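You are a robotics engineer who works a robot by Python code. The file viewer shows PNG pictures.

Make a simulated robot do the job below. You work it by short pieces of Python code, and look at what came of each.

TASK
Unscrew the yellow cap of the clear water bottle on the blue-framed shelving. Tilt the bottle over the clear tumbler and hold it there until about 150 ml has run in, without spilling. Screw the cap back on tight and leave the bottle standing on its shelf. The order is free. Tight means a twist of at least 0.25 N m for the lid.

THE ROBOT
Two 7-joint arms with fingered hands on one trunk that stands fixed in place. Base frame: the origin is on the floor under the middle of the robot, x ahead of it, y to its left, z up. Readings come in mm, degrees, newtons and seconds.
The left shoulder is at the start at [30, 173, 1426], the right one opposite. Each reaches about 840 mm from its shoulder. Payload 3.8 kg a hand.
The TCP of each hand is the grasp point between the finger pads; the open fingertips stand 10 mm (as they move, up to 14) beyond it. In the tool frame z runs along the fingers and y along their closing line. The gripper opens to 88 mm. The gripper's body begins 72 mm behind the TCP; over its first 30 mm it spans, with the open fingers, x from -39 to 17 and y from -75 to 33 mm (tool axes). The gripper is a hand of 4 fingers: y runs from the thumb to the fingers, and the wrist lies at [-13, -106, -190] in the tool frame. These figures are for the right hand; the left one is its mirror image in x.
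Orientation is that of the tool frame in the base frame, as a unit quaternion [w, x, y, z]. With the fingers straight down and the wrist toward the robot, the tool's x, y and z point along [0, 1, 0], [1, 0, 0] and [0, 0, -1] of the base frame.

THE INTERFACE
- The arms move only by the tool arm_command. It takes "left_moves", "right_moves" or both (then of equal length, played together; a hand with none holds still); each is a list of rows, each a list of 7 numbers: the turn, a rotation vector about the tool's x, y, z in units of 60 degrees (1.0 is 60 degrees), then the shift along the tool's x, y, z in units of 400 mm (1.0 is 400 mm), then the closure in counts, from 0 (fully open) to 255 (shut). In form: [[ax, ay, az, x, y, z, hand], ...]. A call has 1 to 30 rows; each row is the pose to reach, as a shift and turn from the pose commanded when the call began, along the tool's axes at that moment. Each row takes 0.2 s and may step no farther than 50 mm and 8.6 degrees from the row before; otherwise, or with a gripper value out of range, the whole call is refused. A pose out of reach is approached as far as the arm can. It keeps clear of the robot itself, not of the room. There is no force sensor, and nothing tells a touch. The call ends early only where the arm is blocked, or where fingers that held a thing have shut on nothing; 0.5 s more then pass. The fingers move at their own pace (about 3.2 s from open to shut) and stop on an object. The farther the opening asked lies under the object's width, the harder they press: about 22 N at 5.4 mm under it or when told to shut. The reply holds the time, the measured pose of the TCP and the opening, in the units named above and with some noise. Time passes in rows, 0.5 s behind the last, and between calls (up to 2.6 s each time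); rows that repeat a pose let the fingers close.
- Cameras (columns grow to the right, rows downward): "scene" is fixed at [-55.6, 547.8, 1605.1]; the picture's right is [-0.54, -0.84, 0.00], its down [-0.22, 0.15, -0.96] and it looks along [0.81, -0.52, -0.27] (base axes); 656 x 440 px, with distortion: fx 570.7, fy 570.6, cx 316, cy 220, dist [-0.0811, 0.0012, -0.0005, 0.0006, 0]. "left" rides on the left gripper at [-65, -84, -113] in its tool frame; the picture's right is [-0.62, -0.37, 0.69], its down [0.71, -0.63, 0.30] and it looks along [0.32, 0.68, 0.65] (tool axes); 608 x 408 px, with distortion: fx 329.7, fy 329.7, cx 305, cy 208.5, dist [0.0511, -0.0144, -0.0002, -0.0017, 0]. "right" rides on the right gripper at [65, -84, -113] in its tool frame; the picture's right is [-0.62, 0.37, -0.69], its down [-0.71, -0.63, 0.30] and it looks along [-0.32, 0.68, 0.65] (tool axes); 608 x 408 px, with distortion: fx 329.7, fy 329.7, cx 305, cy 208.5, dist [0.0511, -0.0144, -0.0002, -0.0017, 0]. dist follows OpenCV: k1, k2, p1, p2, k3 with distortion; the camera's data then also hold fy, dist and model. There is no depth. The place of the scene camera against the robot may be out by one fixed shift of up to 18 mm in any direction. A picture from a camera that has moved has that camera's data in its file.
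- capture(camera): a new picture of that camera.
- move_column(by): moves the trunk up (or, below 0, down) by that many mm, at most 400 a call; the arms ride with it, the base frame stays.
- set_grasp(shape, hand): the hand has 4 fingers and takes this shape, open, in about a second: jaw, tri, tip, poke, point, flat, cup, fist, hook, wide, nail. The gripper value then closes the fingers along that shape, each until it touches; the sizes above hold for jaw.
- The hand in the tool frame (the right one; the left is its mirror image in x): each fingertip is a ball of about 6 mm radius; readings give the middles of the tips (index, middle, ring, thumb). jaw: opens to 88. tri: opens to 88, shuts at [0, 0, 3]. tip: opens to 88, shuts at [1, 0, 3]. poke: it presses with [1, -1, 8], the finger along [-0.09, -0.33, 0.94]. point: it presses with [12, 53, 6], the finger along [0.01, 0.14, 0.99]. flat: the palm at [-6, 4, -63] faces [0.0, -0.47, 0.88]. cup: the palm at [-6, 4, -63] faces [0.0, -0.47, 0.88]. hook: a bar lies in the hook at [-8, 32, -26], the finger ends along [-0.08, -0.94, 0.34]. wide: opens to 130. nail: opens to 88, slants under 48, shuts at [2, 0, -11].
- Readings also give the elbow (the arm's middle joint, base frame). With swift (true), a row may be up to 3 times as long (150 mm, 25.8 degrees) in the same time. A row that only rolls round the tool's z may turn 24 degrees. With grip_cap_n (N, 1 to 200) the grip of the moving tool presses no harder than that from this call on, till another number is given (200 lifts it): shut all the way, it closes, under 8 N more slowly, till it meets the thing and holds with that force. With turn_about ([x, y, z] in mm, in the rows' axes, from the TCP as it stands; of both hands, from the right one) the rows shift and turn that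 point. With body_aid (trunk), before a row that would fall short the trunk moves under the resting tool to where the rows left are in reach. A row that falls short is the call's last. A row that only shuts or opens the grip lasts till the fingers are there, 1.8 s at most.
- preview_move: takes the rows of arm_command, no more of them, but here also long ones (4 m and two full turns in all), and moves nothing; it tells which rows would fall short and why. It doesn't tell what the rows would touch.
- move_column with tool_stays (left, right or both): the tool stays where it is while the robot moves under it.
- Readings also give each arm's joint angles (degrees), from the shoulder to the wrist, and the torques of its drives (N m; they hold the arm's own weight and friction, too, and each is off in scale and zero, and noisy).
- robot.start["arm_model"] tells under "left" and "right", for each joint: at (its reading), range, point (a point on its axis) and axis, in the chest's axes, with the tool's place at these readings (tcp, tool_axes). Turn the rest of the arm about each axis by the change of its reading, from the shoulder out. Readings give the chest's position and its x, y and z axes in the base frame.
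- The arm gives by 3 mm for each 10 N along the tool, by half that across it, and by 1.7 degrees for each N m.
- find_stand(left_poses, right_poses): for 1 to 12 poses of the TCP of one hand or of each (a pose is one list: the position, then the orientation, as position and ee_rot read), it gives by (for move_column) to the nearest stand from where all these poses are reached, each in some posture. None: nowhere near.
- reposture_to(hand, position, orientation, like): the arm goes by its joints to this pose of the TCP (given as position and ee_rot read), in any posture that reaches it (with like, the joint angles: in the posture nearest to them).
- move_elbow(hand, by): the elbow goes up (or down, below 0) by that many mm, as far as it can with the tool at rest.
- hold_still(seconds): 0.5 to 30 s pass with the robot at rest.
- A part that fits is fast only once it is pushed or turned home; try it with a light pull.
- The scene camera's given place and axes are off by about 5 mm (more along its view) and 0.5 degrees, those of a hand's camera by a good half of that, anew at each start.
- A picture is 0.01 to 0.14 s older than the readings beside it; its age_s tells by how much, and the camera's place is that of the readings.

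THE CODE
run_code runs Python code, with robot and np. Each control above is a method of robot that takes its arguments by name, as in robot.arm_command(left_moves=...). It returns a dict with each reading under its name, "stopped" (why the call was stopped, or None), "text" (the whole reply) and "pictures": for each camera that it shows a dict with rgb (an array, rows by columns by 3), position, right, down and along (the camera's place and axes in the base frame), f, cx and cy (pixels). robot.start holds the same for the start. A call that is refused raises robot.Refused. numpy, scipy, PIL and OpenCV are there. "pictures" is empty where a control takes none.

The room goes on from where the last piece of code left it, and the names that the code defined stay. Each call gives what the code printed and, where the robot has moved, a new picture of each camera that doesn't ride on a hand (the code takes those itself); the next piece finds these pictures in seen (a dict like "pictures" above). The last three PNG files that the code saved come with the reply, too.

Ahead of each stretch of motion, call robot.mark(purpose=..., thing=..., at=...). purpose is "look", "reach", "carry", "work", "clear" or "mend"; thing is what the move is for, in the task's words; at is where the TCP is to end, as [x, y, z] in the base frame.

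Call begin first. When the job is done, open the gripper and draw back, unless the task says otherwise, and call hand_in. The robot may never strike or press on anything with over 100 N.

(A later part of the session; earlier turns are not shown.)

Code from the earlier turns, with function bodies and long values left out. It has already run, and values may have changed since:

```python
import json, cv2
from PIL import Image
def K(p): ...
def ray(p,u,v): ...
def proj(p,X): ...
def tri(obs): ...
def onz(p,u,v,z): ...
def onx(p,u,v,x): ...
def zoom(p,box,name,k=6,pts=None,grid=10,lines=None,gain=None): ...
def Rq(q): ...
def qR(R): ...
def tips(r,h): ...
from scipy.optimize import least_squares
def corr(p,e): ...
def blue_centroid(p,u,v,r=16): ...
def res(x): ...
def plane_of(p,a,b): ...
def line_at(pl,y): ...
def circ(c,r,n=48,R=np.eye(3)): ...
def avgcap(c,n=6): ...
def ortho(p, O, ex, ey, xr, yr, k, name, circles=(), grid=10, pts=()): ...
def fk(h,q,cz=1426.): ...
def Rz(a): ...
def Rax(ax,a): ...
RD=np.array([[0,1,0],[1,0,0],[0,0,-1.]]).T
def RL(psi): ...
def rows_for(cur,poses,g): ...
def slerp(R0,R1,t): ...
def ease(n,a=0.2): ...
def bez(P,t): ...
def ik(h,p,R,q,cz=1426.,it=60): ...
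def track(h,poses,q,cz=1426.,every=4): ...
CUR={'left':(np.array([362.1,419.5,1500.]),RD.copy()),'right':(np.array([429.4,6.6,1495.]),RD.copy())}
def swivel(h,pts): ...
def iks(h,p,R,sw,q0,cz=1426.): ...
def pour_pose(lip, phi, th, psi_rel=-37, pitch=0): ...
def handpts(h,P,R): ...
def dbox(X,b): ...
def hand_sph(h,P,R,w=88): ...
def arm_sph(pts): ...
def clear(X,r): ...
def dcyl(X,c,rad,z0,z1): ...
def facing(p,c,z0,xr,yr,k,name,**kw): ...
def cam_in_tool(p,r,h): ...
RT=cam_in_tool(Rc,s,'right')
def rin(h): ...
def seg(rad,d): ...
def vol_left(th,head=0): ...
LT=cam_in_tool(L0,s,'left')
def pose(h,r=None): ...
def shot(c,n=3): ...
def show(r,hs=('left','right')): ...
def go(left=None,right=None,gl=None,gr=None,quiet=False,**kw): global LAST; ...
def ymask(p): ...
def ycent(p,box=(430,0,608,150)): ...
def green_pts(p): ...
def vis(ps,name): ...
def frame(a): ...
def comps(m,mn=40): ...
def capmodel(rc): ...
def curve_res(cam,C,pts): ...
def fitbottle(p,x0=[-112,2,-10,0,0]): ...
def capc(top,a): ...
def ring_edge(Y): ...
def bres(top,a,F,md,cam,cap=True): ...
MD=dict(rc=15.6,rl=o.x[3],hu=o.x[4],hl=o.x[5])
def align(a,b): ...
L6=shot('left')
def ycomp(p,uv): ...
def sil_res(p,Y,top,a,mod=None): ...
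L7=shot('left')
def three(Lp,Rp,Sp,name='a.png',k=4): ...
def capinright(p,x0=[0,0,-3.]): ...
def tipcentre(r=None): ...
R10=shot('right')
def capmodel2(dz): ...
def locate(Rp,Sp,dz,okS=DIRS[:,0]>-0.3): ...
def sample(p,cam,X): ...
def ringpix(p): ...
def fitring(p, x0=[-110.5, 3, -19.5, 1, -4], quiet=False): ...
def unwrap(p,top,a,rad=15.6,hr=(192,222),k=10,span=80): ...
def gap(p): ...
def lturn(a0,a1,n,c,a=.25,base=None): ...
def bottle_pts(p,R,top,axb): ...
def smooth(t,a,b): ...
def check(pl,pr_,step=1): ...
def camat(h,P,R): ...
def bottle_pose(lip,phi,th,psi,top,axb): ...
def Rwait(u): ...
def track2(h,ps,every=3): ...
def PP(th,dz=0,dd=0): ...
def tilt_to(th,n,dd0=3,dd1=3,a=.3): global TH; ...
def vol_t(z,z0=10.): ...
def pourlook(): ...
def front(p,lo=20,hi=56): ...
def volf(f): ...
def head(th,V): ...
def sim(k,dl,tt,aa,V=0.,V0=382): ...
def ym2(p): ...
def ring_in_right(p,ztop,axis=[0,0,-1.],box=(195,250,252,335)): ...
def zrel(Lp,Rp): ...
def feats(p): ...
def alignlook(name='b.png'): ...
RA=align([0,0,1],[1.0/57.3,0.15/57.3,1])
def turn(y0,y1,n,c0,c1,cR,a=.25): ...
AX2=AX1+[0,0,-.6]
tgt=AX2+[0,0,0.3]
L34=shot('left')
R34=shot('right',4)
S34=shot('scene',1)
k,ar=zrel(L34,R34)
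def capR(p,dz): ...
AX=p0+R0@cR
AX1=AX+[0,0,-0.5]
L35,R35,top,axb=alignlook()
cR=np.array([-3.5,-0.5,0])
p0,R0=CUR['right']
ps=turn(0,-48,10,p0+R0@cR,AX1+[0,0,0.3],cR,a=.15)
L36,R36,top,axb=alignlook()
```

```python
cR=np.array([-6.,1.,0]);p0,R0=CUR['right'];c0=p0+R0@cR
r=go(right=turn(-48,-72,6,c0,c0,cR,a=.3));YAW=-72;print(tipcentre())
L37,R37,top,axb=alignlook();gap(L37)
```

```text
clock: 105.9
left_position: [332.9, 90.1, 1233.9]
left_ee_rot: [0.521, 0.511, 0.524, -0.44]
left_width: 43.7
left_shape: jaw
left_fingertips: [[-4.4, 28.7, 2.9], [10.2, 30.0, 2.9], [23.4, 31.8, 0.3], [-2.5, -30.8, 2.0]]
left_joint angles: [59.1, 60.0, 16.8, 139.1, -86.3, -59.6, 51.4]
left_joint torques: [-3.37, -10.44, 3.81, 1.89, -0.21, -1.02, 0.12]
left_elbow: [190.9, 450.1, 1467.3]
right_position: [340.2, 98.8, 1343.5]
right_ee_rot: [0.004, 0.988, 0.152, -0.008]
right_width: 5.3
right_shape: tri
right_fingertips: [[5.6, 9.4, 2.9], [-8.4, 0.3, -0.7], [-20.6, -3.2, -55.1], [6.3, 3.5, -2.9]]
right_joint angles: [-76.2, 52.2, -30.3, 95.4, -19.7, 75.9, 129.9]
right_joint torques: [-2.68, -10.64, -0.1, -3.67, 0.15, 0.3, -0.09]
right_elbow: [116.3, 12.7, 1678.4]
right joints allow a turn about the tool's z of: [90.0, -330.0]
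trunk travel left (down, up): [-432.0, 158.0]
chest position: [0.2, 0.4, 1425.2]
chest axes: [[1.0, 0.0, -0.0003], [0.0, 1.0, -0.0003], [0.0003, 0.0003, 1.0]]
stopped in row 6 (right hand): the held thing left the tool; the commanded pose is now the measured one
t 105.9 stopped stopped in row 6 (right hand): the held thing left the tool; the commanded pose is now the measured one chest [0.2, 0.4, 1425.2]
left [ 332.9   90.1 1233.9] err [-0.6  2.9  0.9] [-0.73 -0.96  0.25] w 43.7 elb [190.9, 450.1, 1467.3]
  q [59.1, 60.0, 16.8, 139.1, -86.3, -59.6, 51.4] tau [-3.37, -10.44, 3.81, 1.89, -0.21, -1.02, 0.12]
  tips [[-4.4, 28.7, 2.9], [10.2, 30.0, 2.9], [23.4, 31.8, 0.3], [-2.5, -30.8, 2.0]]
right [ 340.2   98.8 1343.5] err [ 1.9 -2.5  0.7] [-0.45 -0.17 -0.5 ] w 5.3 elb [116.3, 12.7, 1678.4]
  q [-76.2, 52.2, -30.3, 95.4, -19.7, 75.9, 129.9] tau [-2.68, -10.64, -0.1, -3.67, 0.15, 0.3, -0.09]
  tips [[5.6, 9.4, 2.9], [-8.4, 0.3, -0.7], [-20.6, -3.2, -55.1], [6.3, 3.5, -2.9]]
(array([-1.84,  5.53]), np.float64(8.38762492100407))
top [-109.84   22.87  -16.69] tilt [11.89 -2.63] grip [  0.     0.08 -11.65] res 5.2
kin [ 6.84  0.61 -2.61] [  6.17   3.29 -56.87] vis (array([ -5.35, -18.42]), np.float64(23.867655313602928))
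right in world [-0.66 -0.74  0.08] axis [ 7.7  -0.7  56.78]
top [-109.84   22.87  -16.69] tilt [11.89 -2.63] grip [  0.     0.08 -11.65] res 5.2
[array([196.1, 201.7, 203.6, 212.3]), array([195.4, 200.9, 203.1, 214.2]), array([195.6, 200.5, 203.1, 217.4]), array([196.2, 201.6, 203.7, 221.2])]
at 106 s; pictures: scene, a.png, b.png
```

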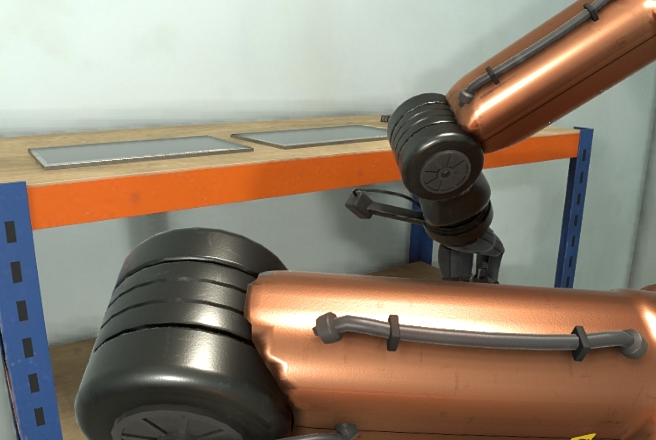

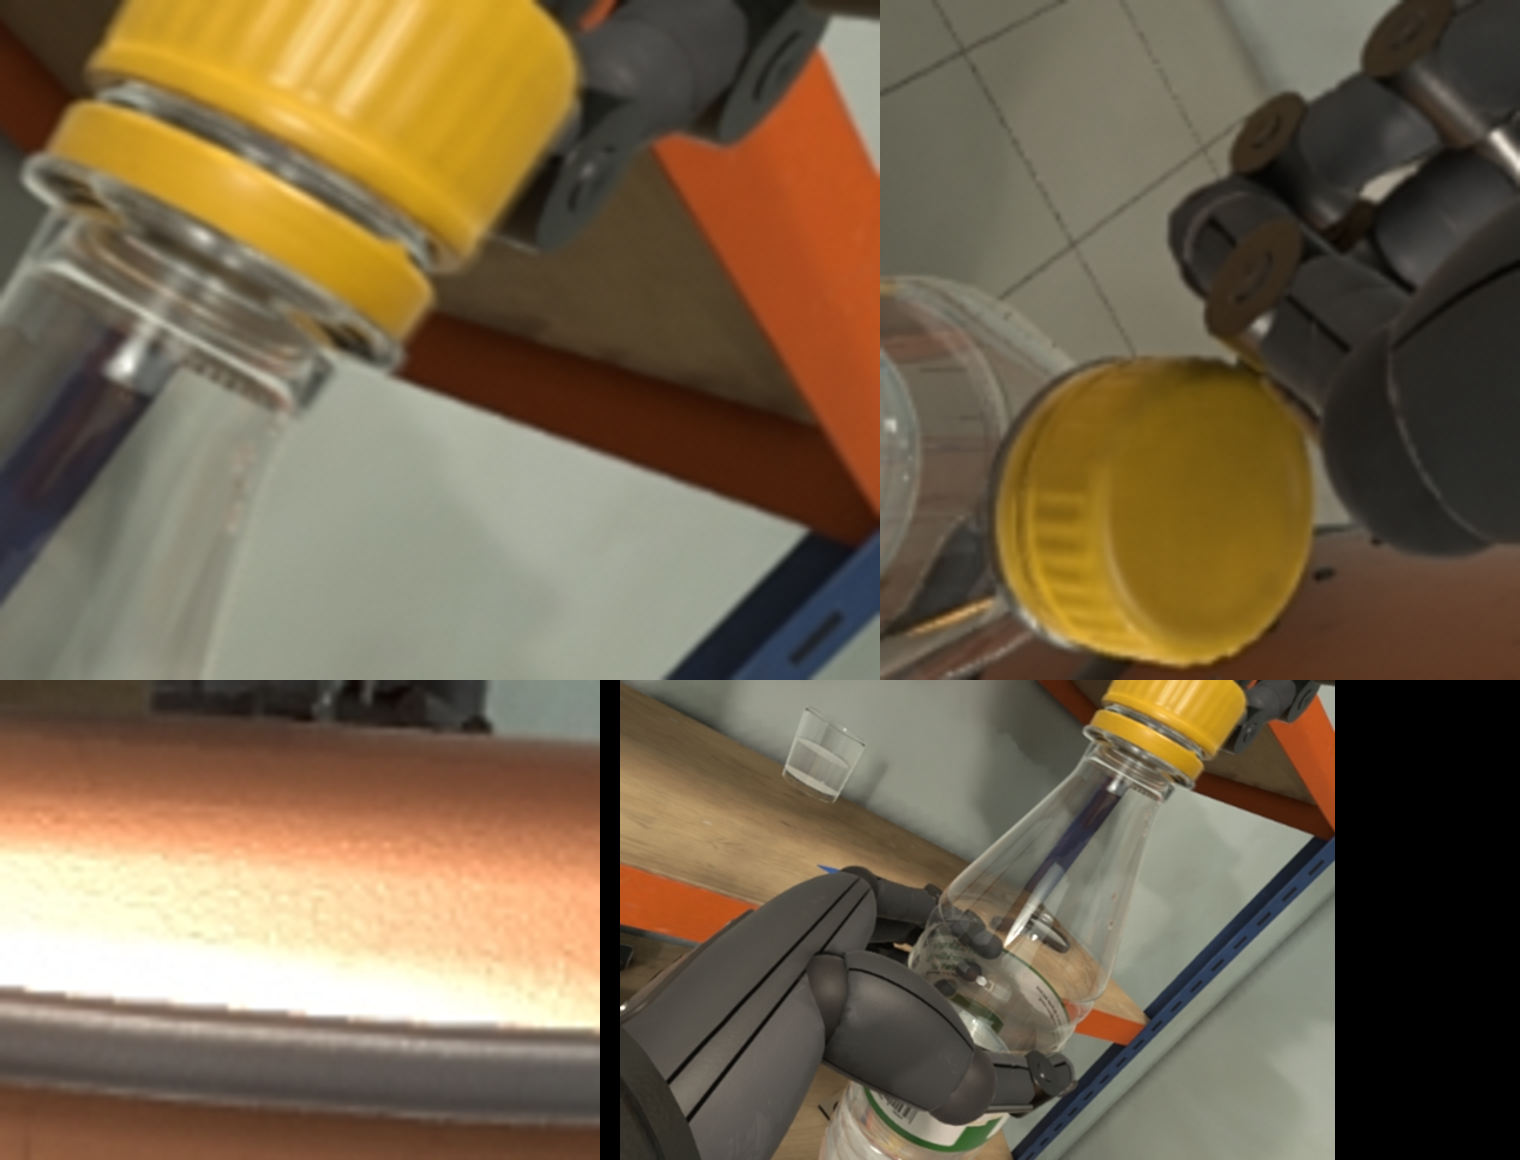

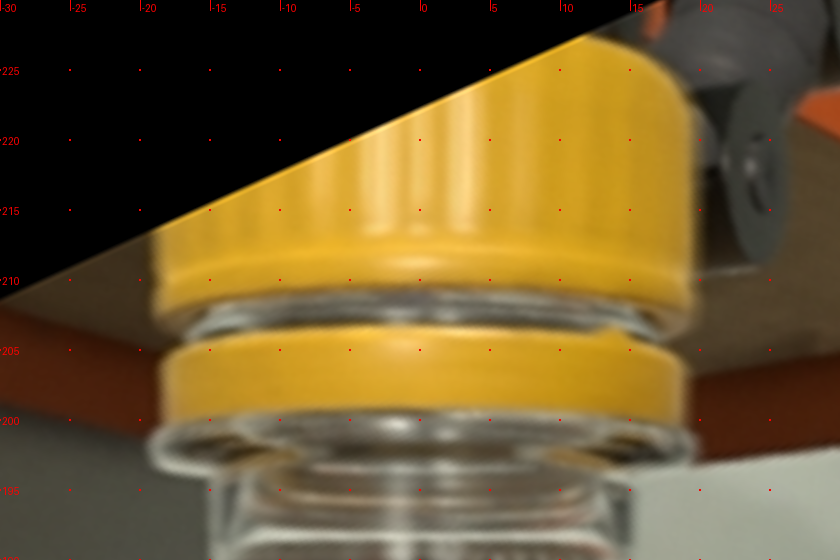

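```python
CUR['right']=pose('right')
top,axb=fitring(L37,x0=[-106,2,-42,1,-15]);Pl,Rl=pose('left');Pr,Rr_=pose('right');print(Pl+Rl@top,Rl@axb*57.3,Rr_.T@(Pl+Rl@top-Pr))
zoom(L37,(0,0,608,408),'a.png',k=2,grid=50,pts=proj(L37,bottle_pts(Pl,Rl,top,axb)))
zoom(R37,(0,0,608,408),'b.png',k=2,grid=50,pts=proj(R37,bottle_pts(Pl,Rl,top,axb)))
```

```text
top [-109.84   22.87  -16.69] tilt [11.89 -2.63] grip [  0.     0.08 -11.65] res 5.2
[ 346.95  100.3  1345.99] [ 7.7  -0.7  56.78] [ 6.84  0.61 -2.61]
at 106 s; pictures: a.png, b.png
```

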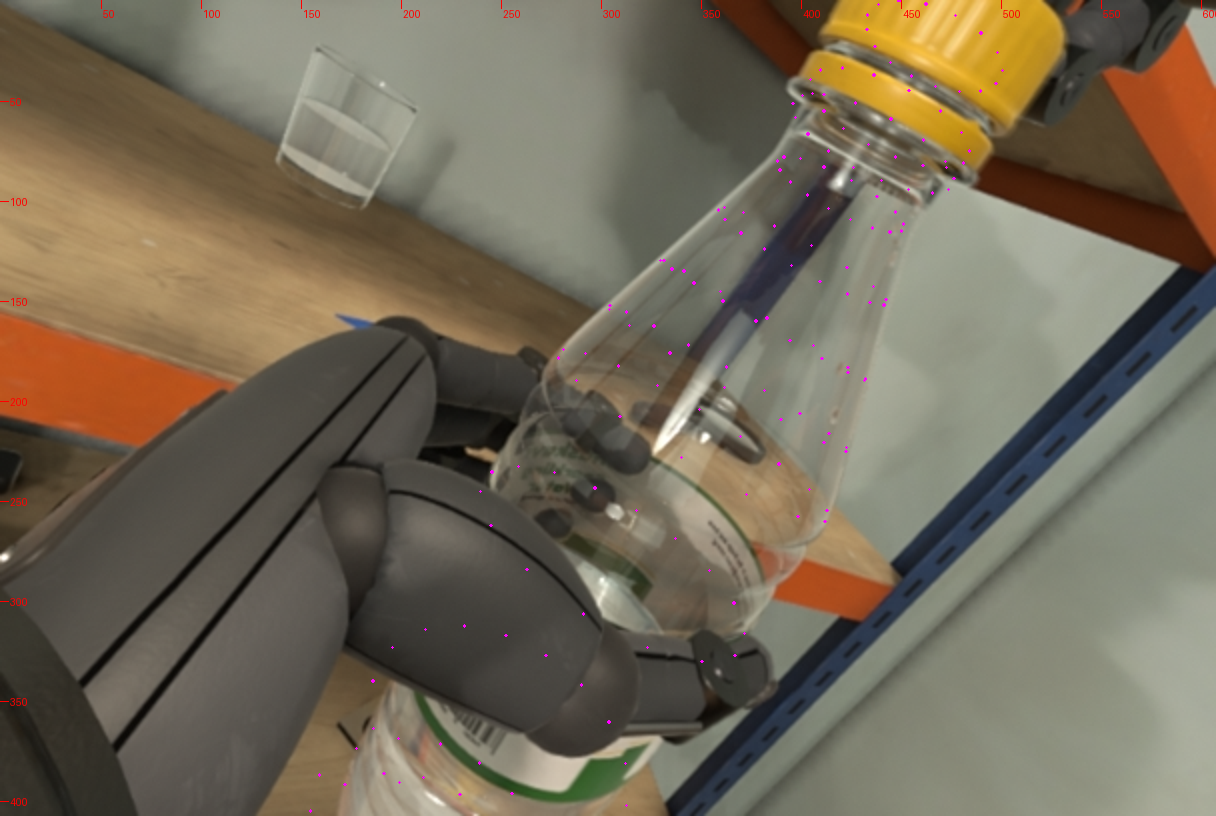

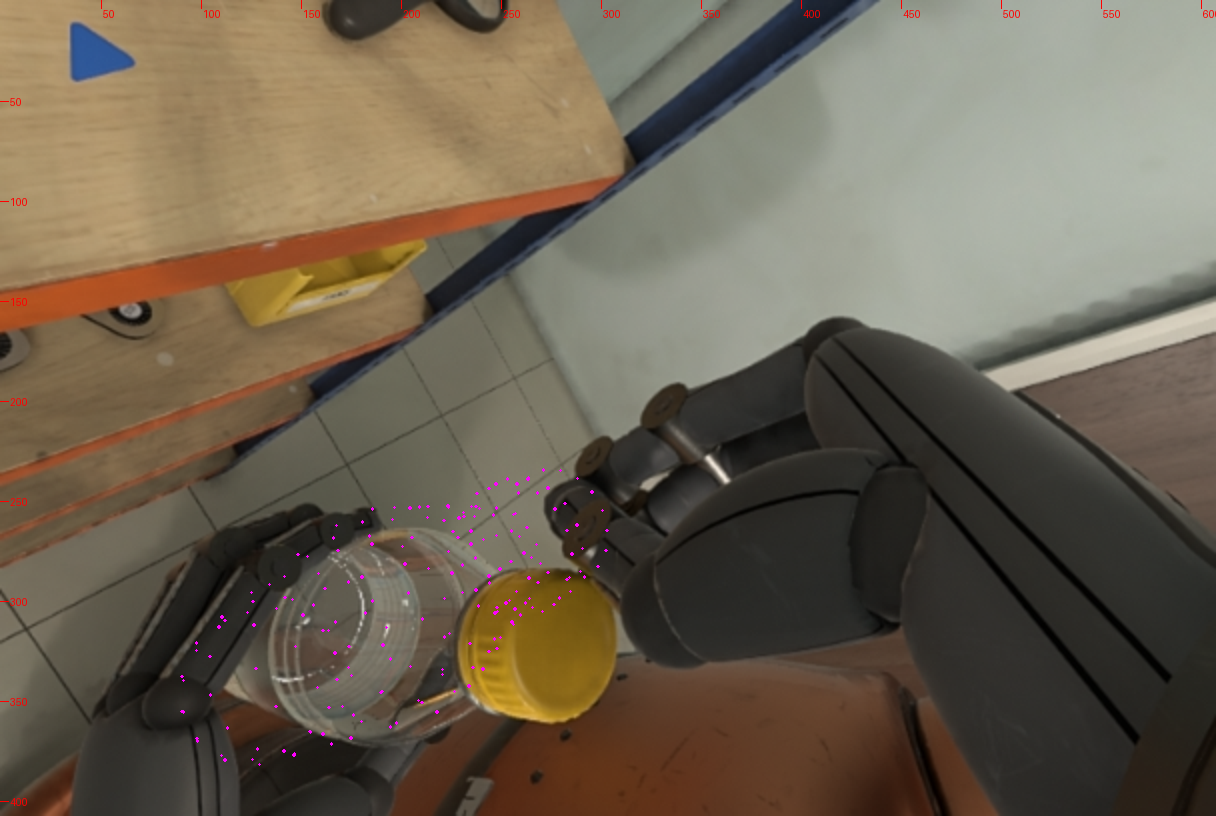

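```python
p0,R0=CUR['right'];yv=R0[:,1];away=p0+22*yv+4*R0[:,0]
pe=np.array([AX1[0],AX1[1]+3,1376.]);Re=RA@Rz(-30)@RD
robot.mark(purpose='mend',thing='yellow cap',at=[float(v) for v in AX1])
ps=[(bez([p0,away,away,away+[0,0,28]],t),R0) for t in (.04,.13,.27,.5,.75,.9,1)]
ps+=[(bez([away+[0,0,28],away+[0,0,38],pe],t),slerp(R0,Re,t)) for t in ease(7,.2)]
r=go(right=ps,gr=[255]*7+[100]*7);YAW=-30
L38=shot('left');R38=shot('right',4);S38=shot('scene',1);three(L38,R38,S38)
top,axb=fitring(L38);Pl,Rl=pose('left')
zoom(L38,(0,0,608,408),'b.png',k=2,grid=50,pts=proj(L38,bottle_pts(Pl,Rl,top,axb)))
```

```text
t 109.5 stopped None chest [0.1, 0.5, 1425.2]
left [ 332.4   88.6 1234.3] err [-1.1  1.4  1.3] [-0.34 -0.43  0.11] w 44.0 elb [190.4, 453.0, 1468.2]
  q [58.9, 59.7, 16.8, 139.4, -85.7, -59.1, 51.3] tau [-3.07, -10.6, 3.71, 2.23, -0.59, -1.22, 0.09]
  tips [[-4.0, 30.4, 3.5], [10.2, 30.0, 2.9], [24.0, 31.1, -0.6], [-2.5, -29.9, 1.8]]
right [ 334.   105.6 1377. ] err [0.2 1.3 1. ] [0.04 0.12 0.51] w 53.6 elb [81.2, -55.6, 1723.1]
  q [-80.2, 36.7, -26.7, 111.5, -39.3, 55.9, 108.4] tau [-1.28, -8.71, -0.26, -3.44, -0.63, 0.05, -0.1]
  tips [[6.4, 32.9, 4.1], [-6.9, 33.4, 3.6], [-21.0, -6.5, -46.6], [0.6, -33.6, 2.1]]
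top [-109.44    9.49  -26.05] tilt [ 4.55 -7.14] grip [  0.     0.79 -12.41] res 7.4
at 109 s; pictures: scene, a.png, b.png
```

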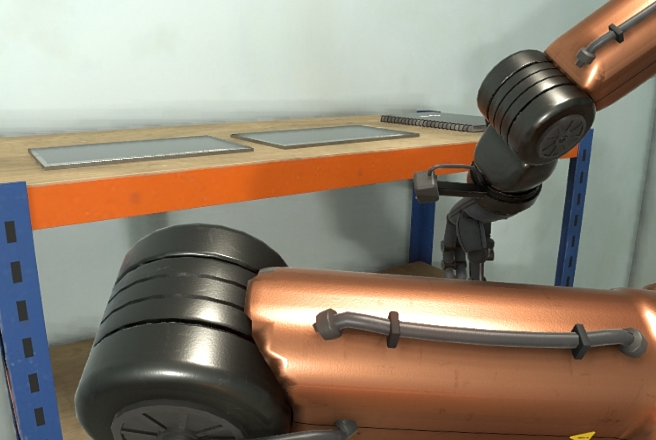

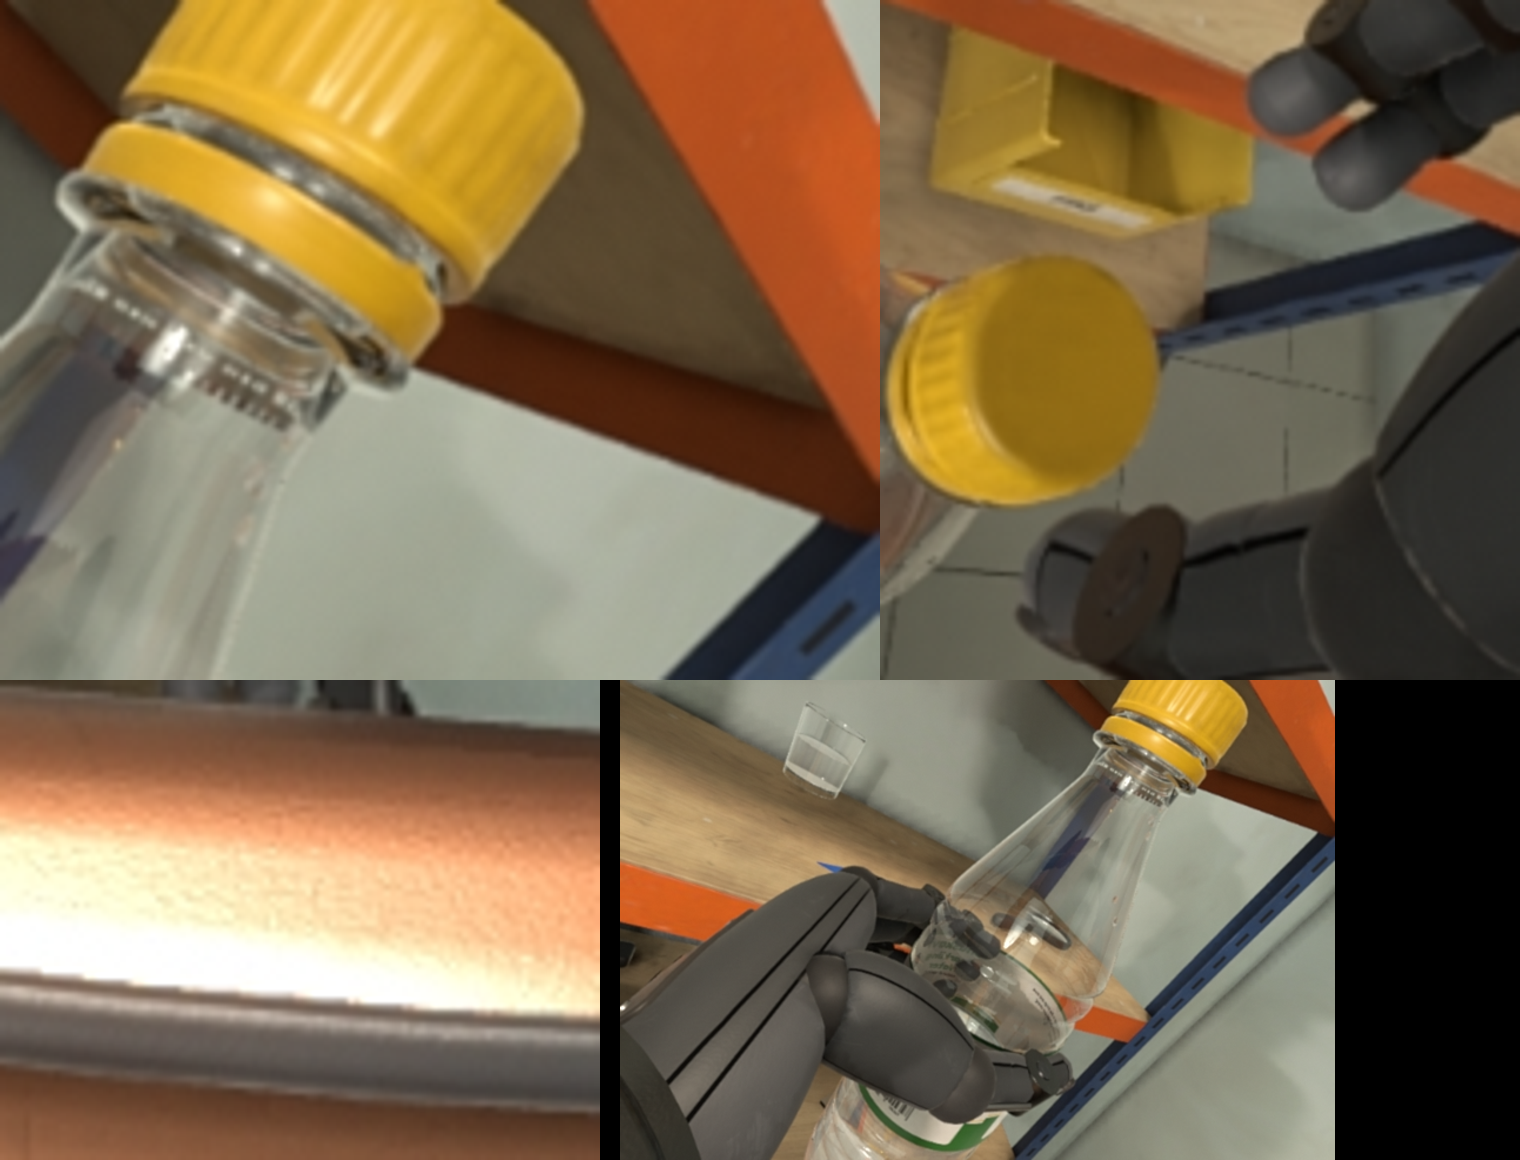

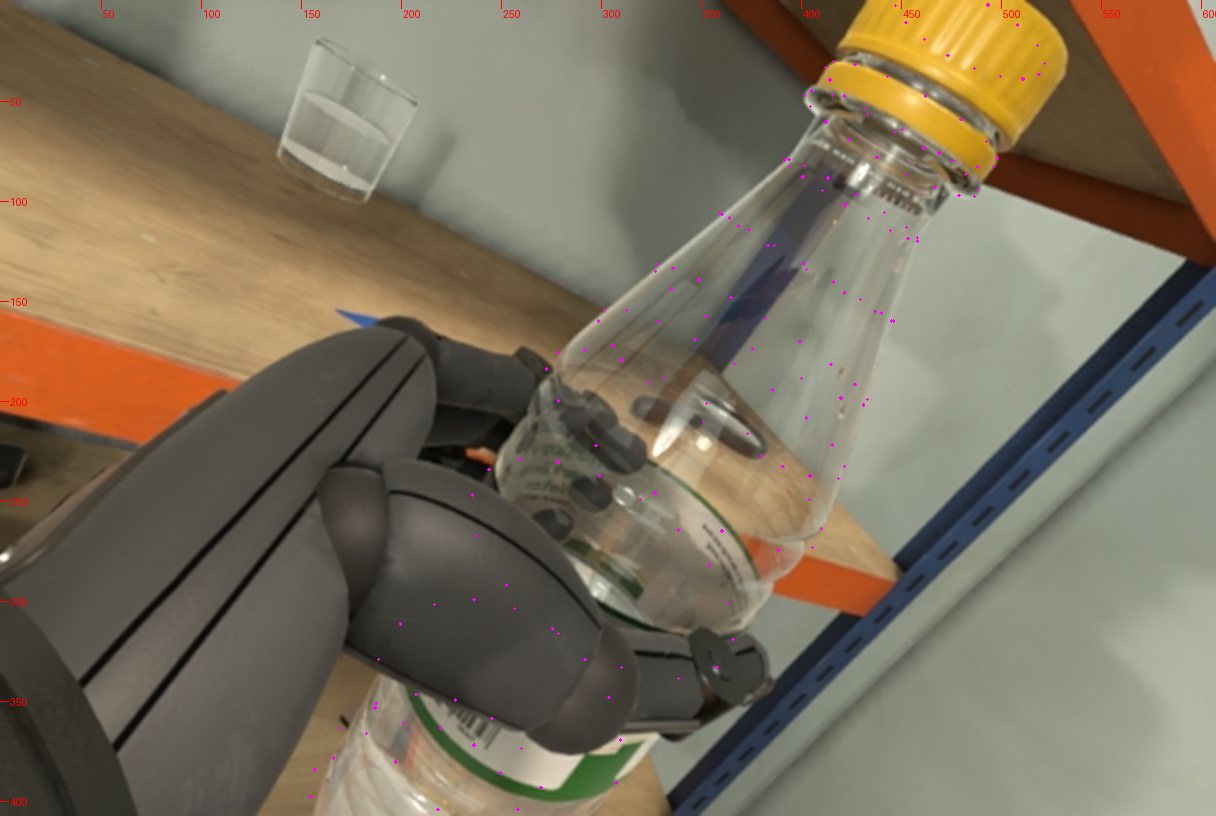

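```python
CUR['left']=pose('left')
def featsC(p):
    m=ymask(p).copy();m[150:]=0;m[:,:390]=0
    Y=np.vstack(comps(m,300));_,up,lo=feats(p);return Y,up,lo
def fitbottle(p,x0=[-110,5,-22,2,-5]):
    F=featsC(p);o=least_squares(lambda x:bres(x[:3],[-1,x[3]/57.3,x[4]/57.3],F,MD,LT),x0,loss='soft_l1')
    a=np.array([-1,o.x[3]/57.3,o.x[4]/57.3]);a/=np.linalg.norm(a)
    print('top',o.x[:3],'tilt y,z',o.x[3:],'at grip',o.x[:3]-a*o.x[0]/a[0],'res',np.abs(o.fun[:36]).max().round(1));return o.x[:3],a
def gap2(p):
    t_,a_=fitbottle(p);im,h=unwrap(p,t_,a_,k=20,hr=(193,218),span=60);W=im.shape[1];out=[]
    for c in (W//2-120,W//2-40,W//2+40,W//2+120):
        col=im[:,c-40:c+40].astype(float).mean(1);y=col[:,0]-col[:,2];ref=np.median(y[(h>196.8)&(h<199.3)]);b=y>.55*ref
        e=h[1:][b[1:]!=b[:-1]][::-1];out.append(e[:4].round(2))
    print(out);return im
Image.fromarray(np.vstack([np.hstack([gap2(p) for p in (L6,L7)]),np.hstack([gap2(p) for p in (L35,L38)])])).save('a.png')
top,axb=fitbottle(L38);Pl,Rl=pose('left');Pr,Rr_=pose('right');aw=Rl@axb;k=Rr_.T@(Pl+Rl@top-Pr);print('world',Pl+Rl@top,aw*57.3,'kin',k)
m=cv2.morphologyEx(ymask(R38).astype(np.uint8),cv2.MORPH_CLOSE,np.ones((3,3),np.uint8));m[:257]=0;Y=min(comps(m,300),key=lambda c:np.linalg.norm(c.mean(0)-[235,290]))
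o=least_squares(lambda x:sil_res(RT,Y,x,Rr_.T@aw),k,loss='soft_l1');print(o.x,np.abs(o.fun).max())
o=least_squares(lambda x:sil_res(RT,Y,np.r_[x,k[2]-.5],Rr_.T@aw),k[:2],loss='soft_l1');print(o.x,np.abs(o.fun).max())
```

```text
top [-110.54    3.78  -19.2 ] tilt y,z [ 1.17 -3.99] at grip [  0.     1.53 -11.5 ] res 1.0
[array([196.  , 200.  , 201.75, 214.1 ]), array([196.  , 200.05, 201.7 , 214.3 ]), array([196.  , 200.  , 201.75, 214.25]), array([196.1 , 199.95, 201.8 , 214.15])]
top [-110.46    3.77  -19.11] tilt y,z [ 1.13 -3.95] at grip [  0.     1.59 -11.49] res 3.1
[array([196.  , 200.  , 201.75, 214.05]), array([196. , 200.1, 201.7, 214.3]), array([196.05, 200.  , 201.85, 214.3 ]), array([196.1 , 200.  , 201.85, 214.15])]
top [-111.12    8.45  -21.86] tilt y,z [ 4.57 -5.35] at grip [  0.    -0.42 -11.49] res 9.9
[array([195.95, 199.85, 201.8 , 211.65]), array([195.95, 199.95, 201.9 , 213.15]), array([195.9 , 200.  , 201.95, 214.5 ]), array([196.  , 199.95, 202.1 , 214.65])]
top [-109.44    7.13  -27.5 ] tilt y,z [ 3.18 -7.68] at grip [  0.     1.06 -12.82] res 1.9
[array([195.9 , 199.95, 201.8 , 210.35]), array([195.85, 199.95, 201.8 , 212.  ]), array([195.95, 199.9 , 201.95, 213.75]), array([196.  , 199.95, 202.  , 214.4 ])]
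top [-109.44    7.13  -27.5 ] tilt y,z [ 3.18 -7.68] at grip [  0.     1.06 -12.82] res 1.9
world [ 330.89  107.38 1345.78] [-0.71  3.09 57.21] kin [ 0.38 -3.09 31.27]
[ 0.5  -3.3  30.37] 1.6255835374248477
[ 0.34 -3.11] 1.5453209548551172
at 109 s; pictures: a.png
```

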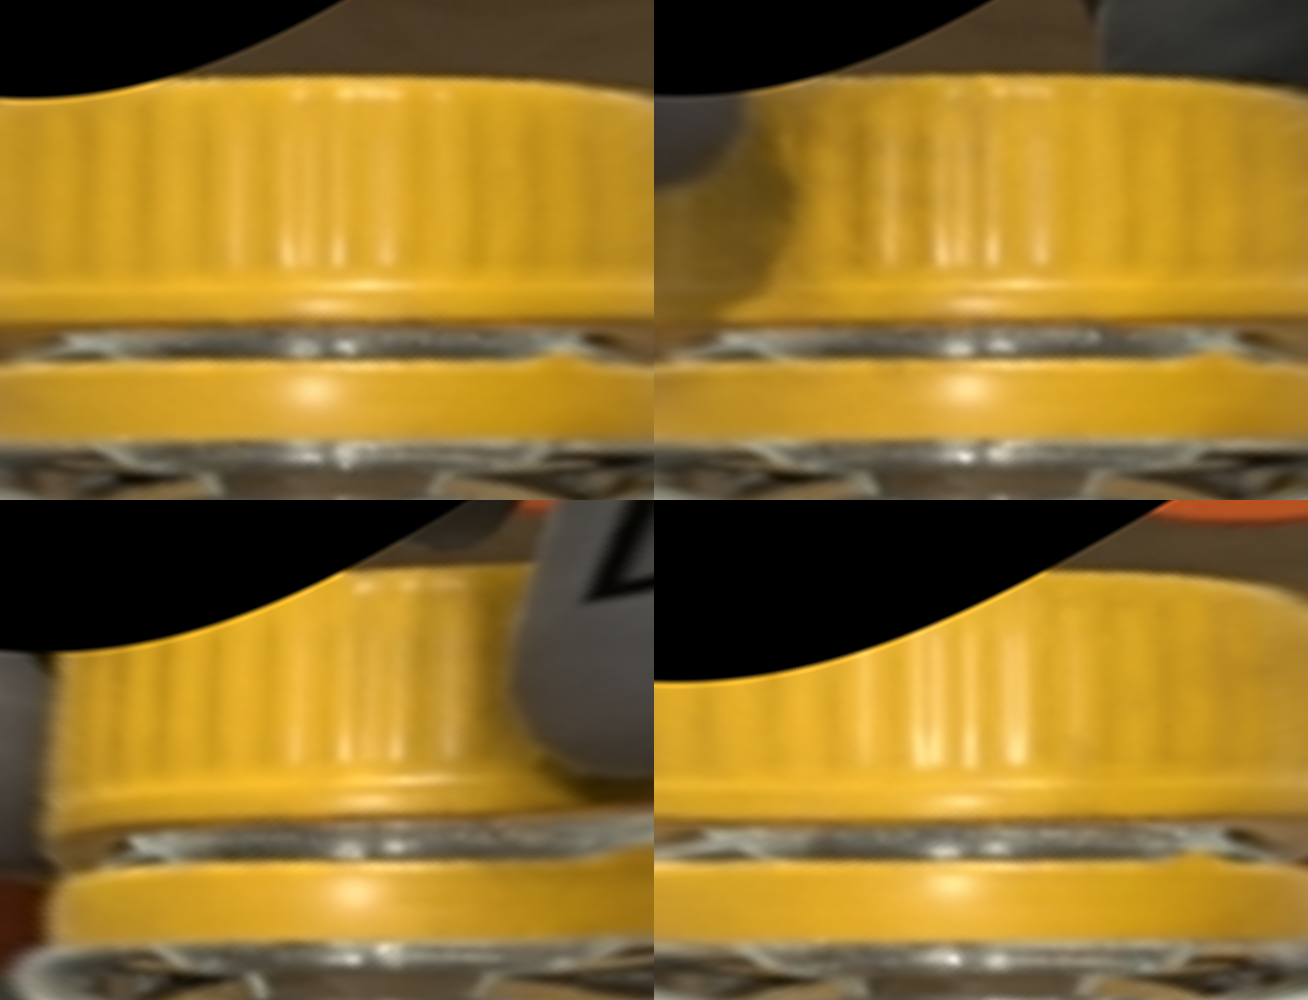

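```python
p0,R0=CUR['right'];capc_=p0+R0@np.array([0.4,-3.1,30.8])
RA=align([0,0,1],[-0.5/57.3,2.5/57.3,1]);R1=RA@Rz(-30)@RD;pt=capc_-R1@np.array([3,0.3,-3.3])
r=go(right=[(bez([p0,pt+[0,0,18],pt],t),slerp(R0,R1,t)) for t in ease(5,.4)],gr=125)
L39=shot('left');R39=shot('right',4);S39=shot('scene',1)
m=cv2.morphologyEx(ymask(R39).astype(np.uint8),cv2.MORPH_CLOSE,np.ones((3,3),np.uint8))
top,axb=fitbottle(L39);Pl,Rl=pose('left');Pr,Rr_=pose('right');print('kin',Rr_.T@(Pl+Rl@np.array([-109.44,7.13,-27.5])-Pr))
three(L39,R39,S39)
zoom(R39,(220,210,340,330),'b.png',k=7,pts=proj(RT,capc(np.array([3,0.3,-3.3]),np.array([0,0,-1.]))))
```

```text
t 110.9 stopped None chest [-0.1, 0.4, 1425.2]
left [ 332.3   88.5 1234.4] err [-0.1 -0.1  0.1] [0. 0. 0.] w 44.0 elb [190.4, 453.0, 1468.2]
  q [58.9, 59.7, 16.8, 139.4, -85.7, -59.1, 51.3] tau [-3.09, -10.56, 3.74, 2.13, -0.57, -1.22, 0.07]
  tips [[-4.0, 30.4, 3.5], [10.2, 30.0, 2.9], [24.0, 31.1, -0.6], [-2.5, -29.9, 1.8]]
right [ 328.5  104.2 1341.8] err [-0.5  0.7 -0.2] [ 0.07 -0.1   0.42] w 44.5 elb [75.3, -32.0, 1710.7]
  q [-81.9, 41.2, -27.4, 114.6, -41.5, 52.2, 114.0] tau [-1.28, -9.19, -0.88, -3.13, -0.56, 0.07, -0.02]
  tips [[6.5, 28.1, 4.1], [-7.1, 29.1, 2.8], [-21.0, -6.5, -46.6], [-0.1, -28.9, 1.8]]
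top [-109.5    10.82  -25.2 ] tilt y,z [ 5.13 -6.68] at grip [  0.     1.02 -12.44] res 5.6
kin [ 3.68  0.59 -4.19]
at 111 s; pictures: scene, a.png, b.png
```

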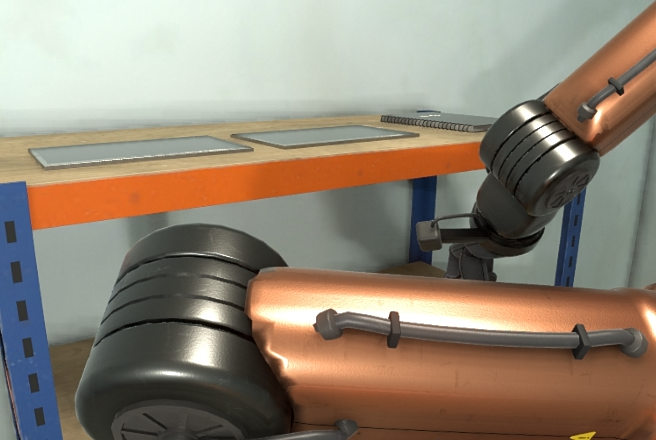

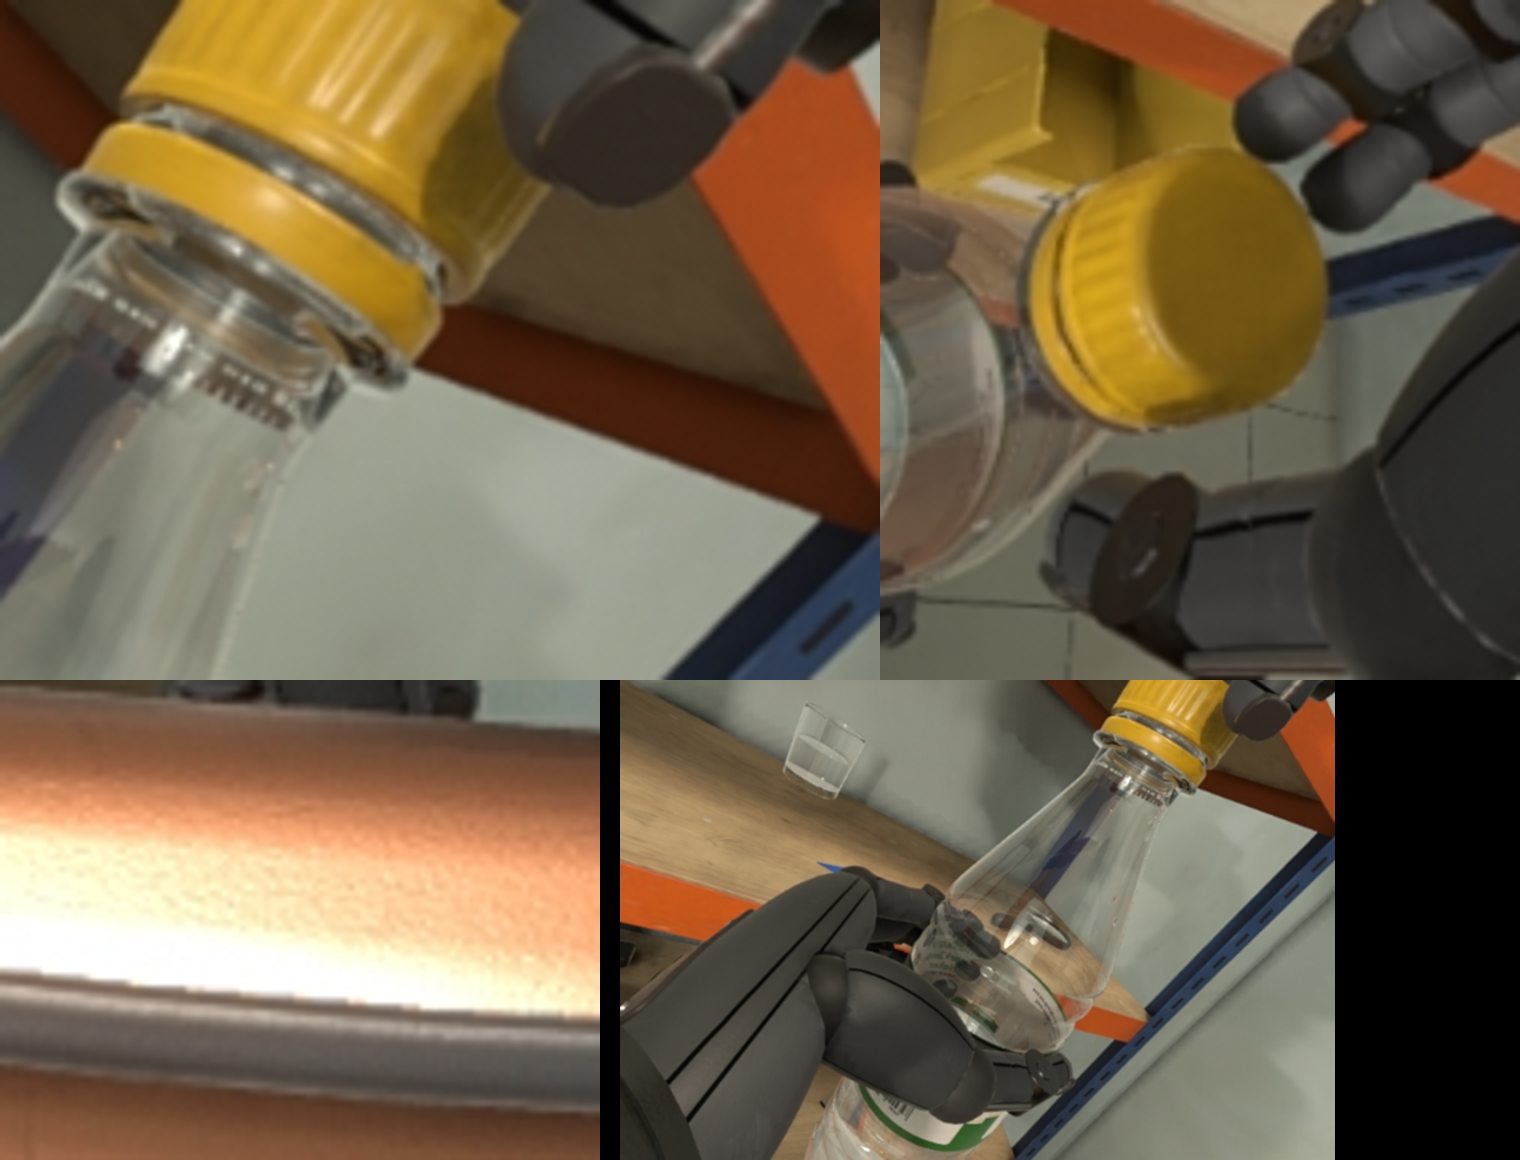

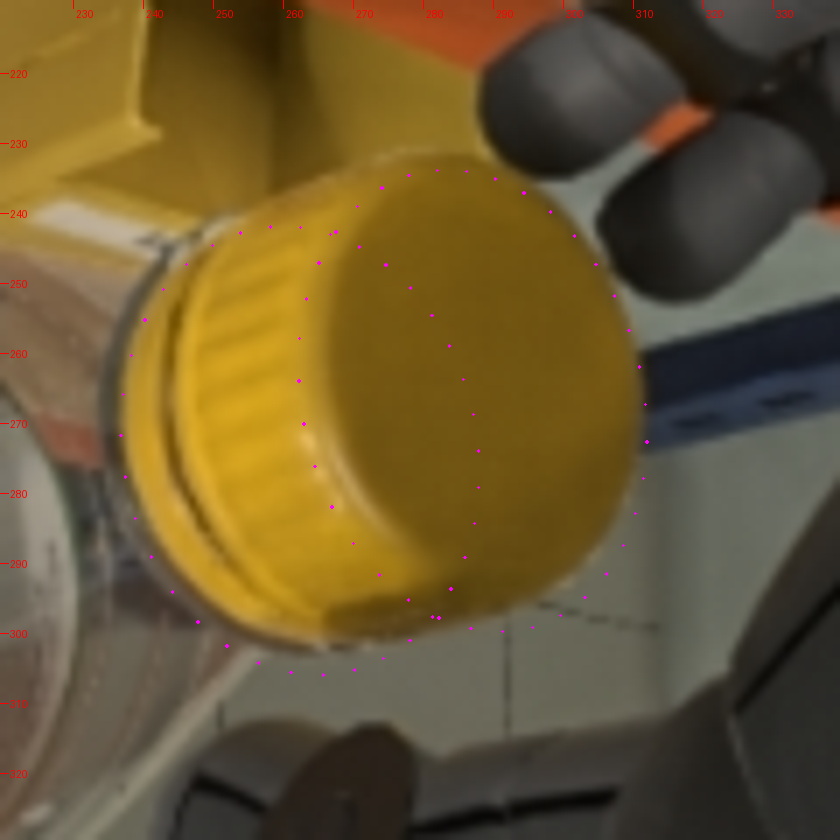

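```python
p0,R0=CUR['right'];pt=p0+R0@np.array([1.2,0.7,0])
robot.mark(purpose='work',thing='yellow cap',at=[float(v) for v in pt])
r=go(right=[(pt,R0),(pt,R0)],gr=[140,255]);print(tipcentre())
TW=[(YAW,shot('left',2),shot('right',2))]
c,_=tipcentre();cR=np.r_[np.clip(c,-4,4),0];C0=pt+R0@np.array([2.7,0.5,0])
if abs(c[0])<7:
    p0,R0=CUR['right']
    r=go(right=turn(YAW,YAW-14,3,p0+R0@cR,C0,cR,a=.3));YAW-=14;print(tipcentre())
    TW.append((YAW,shot('left',2),shot('right',2)))
three(TW[0][1],TW[0][2],S39,'a.png');three(TW[-1][1],TW[-1][2],S39,'b.png')
```

```text
t 112.7 stopped None chest [0.1, 0.3, 1425.2]
left [ 332.4   88.6 1234.3] err [0. 0. 0.] [-0.17 -0.06 -0.07] w 43.7 elb [191.4, 450.1, 1464.7]
  q [59.0, 59.8, 16.8, 139.4, -85.8, -59.2, 51.3] tau [-3.05, -9.97, 3.81, 2.21, -0.54, -1.24, 0.06]
  tips [[-4.0, 30.4, 3.5], [10.2, 30.0, 2.9], [22.7, 31.2, 0.2], [-2.5, -29.9, 1.8]]
right [ 329.3  104.5 1341.5] err [-0.9  0.3 -0.5] [ 0.07 -0.1   0.42] w 22.1 elb [78.3, -32.2, 1715.0]
  q [-81.8, 41.4, -27.3, 114.3, -41.4, 52.2, 113.9] tau [-1.64, -8.54, -0.26, -3.49, -0.32, 0.14, -0.09]
  tips [[7.1, 17.9, 4.5], [-6.8, 15.2, 2.2], [-21.8, -6.0, -52.0], [0.9, -18.8, 2.4]]
(array([ 3.43, -0.35]), np.float64(18.6188747996764))
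t 113.8 stopped None chest [0.1, 0.2, 1425.2]
left [ 332.2   88.3 1234.6] err [-0.2 -0.3  0.3] [-0.17  0.06 -0.18] w 44.4 elb [193.0, 450.5, 1466.7]
  q [58.9, 59.7, 16.8, 139.3, -86.0, -59.2, 51.5] tau [-3.13, -10.93, 3.61, 1.68, -0.35, -1.15, 0.16]
  tips [[-4.0, 30.4, 3.5], [10.2, 30.0, 2.9], [22.7, 31.2, 0.2], [-2.5, -29.9, 1.8]]
right [ 329.5  104.2 1341.8] err [-0.4  0.6 -0.2] [ 0.1  -0.    0.77] w 19.7 elb [84.3, -11.2, 1701.6]
  q [-81.3, 45.4, -28.0, 108.4, -34.1, 60.4, 119.3] tau [-1.67, -9.94, -0.52, -3.27, -0.28, 0.21, -0.03]
  tips [[7.4, 17.0, 3.1], [-6.8, 15.2, 2.2], [-21.0, -4.1, -55.1], [-4.2, -18.0, 2.1]]
(array([ 2.44, -0.78]), np.float64(18.457306516499713))
at 114 s; pictures: scene, a.png, b.png
```

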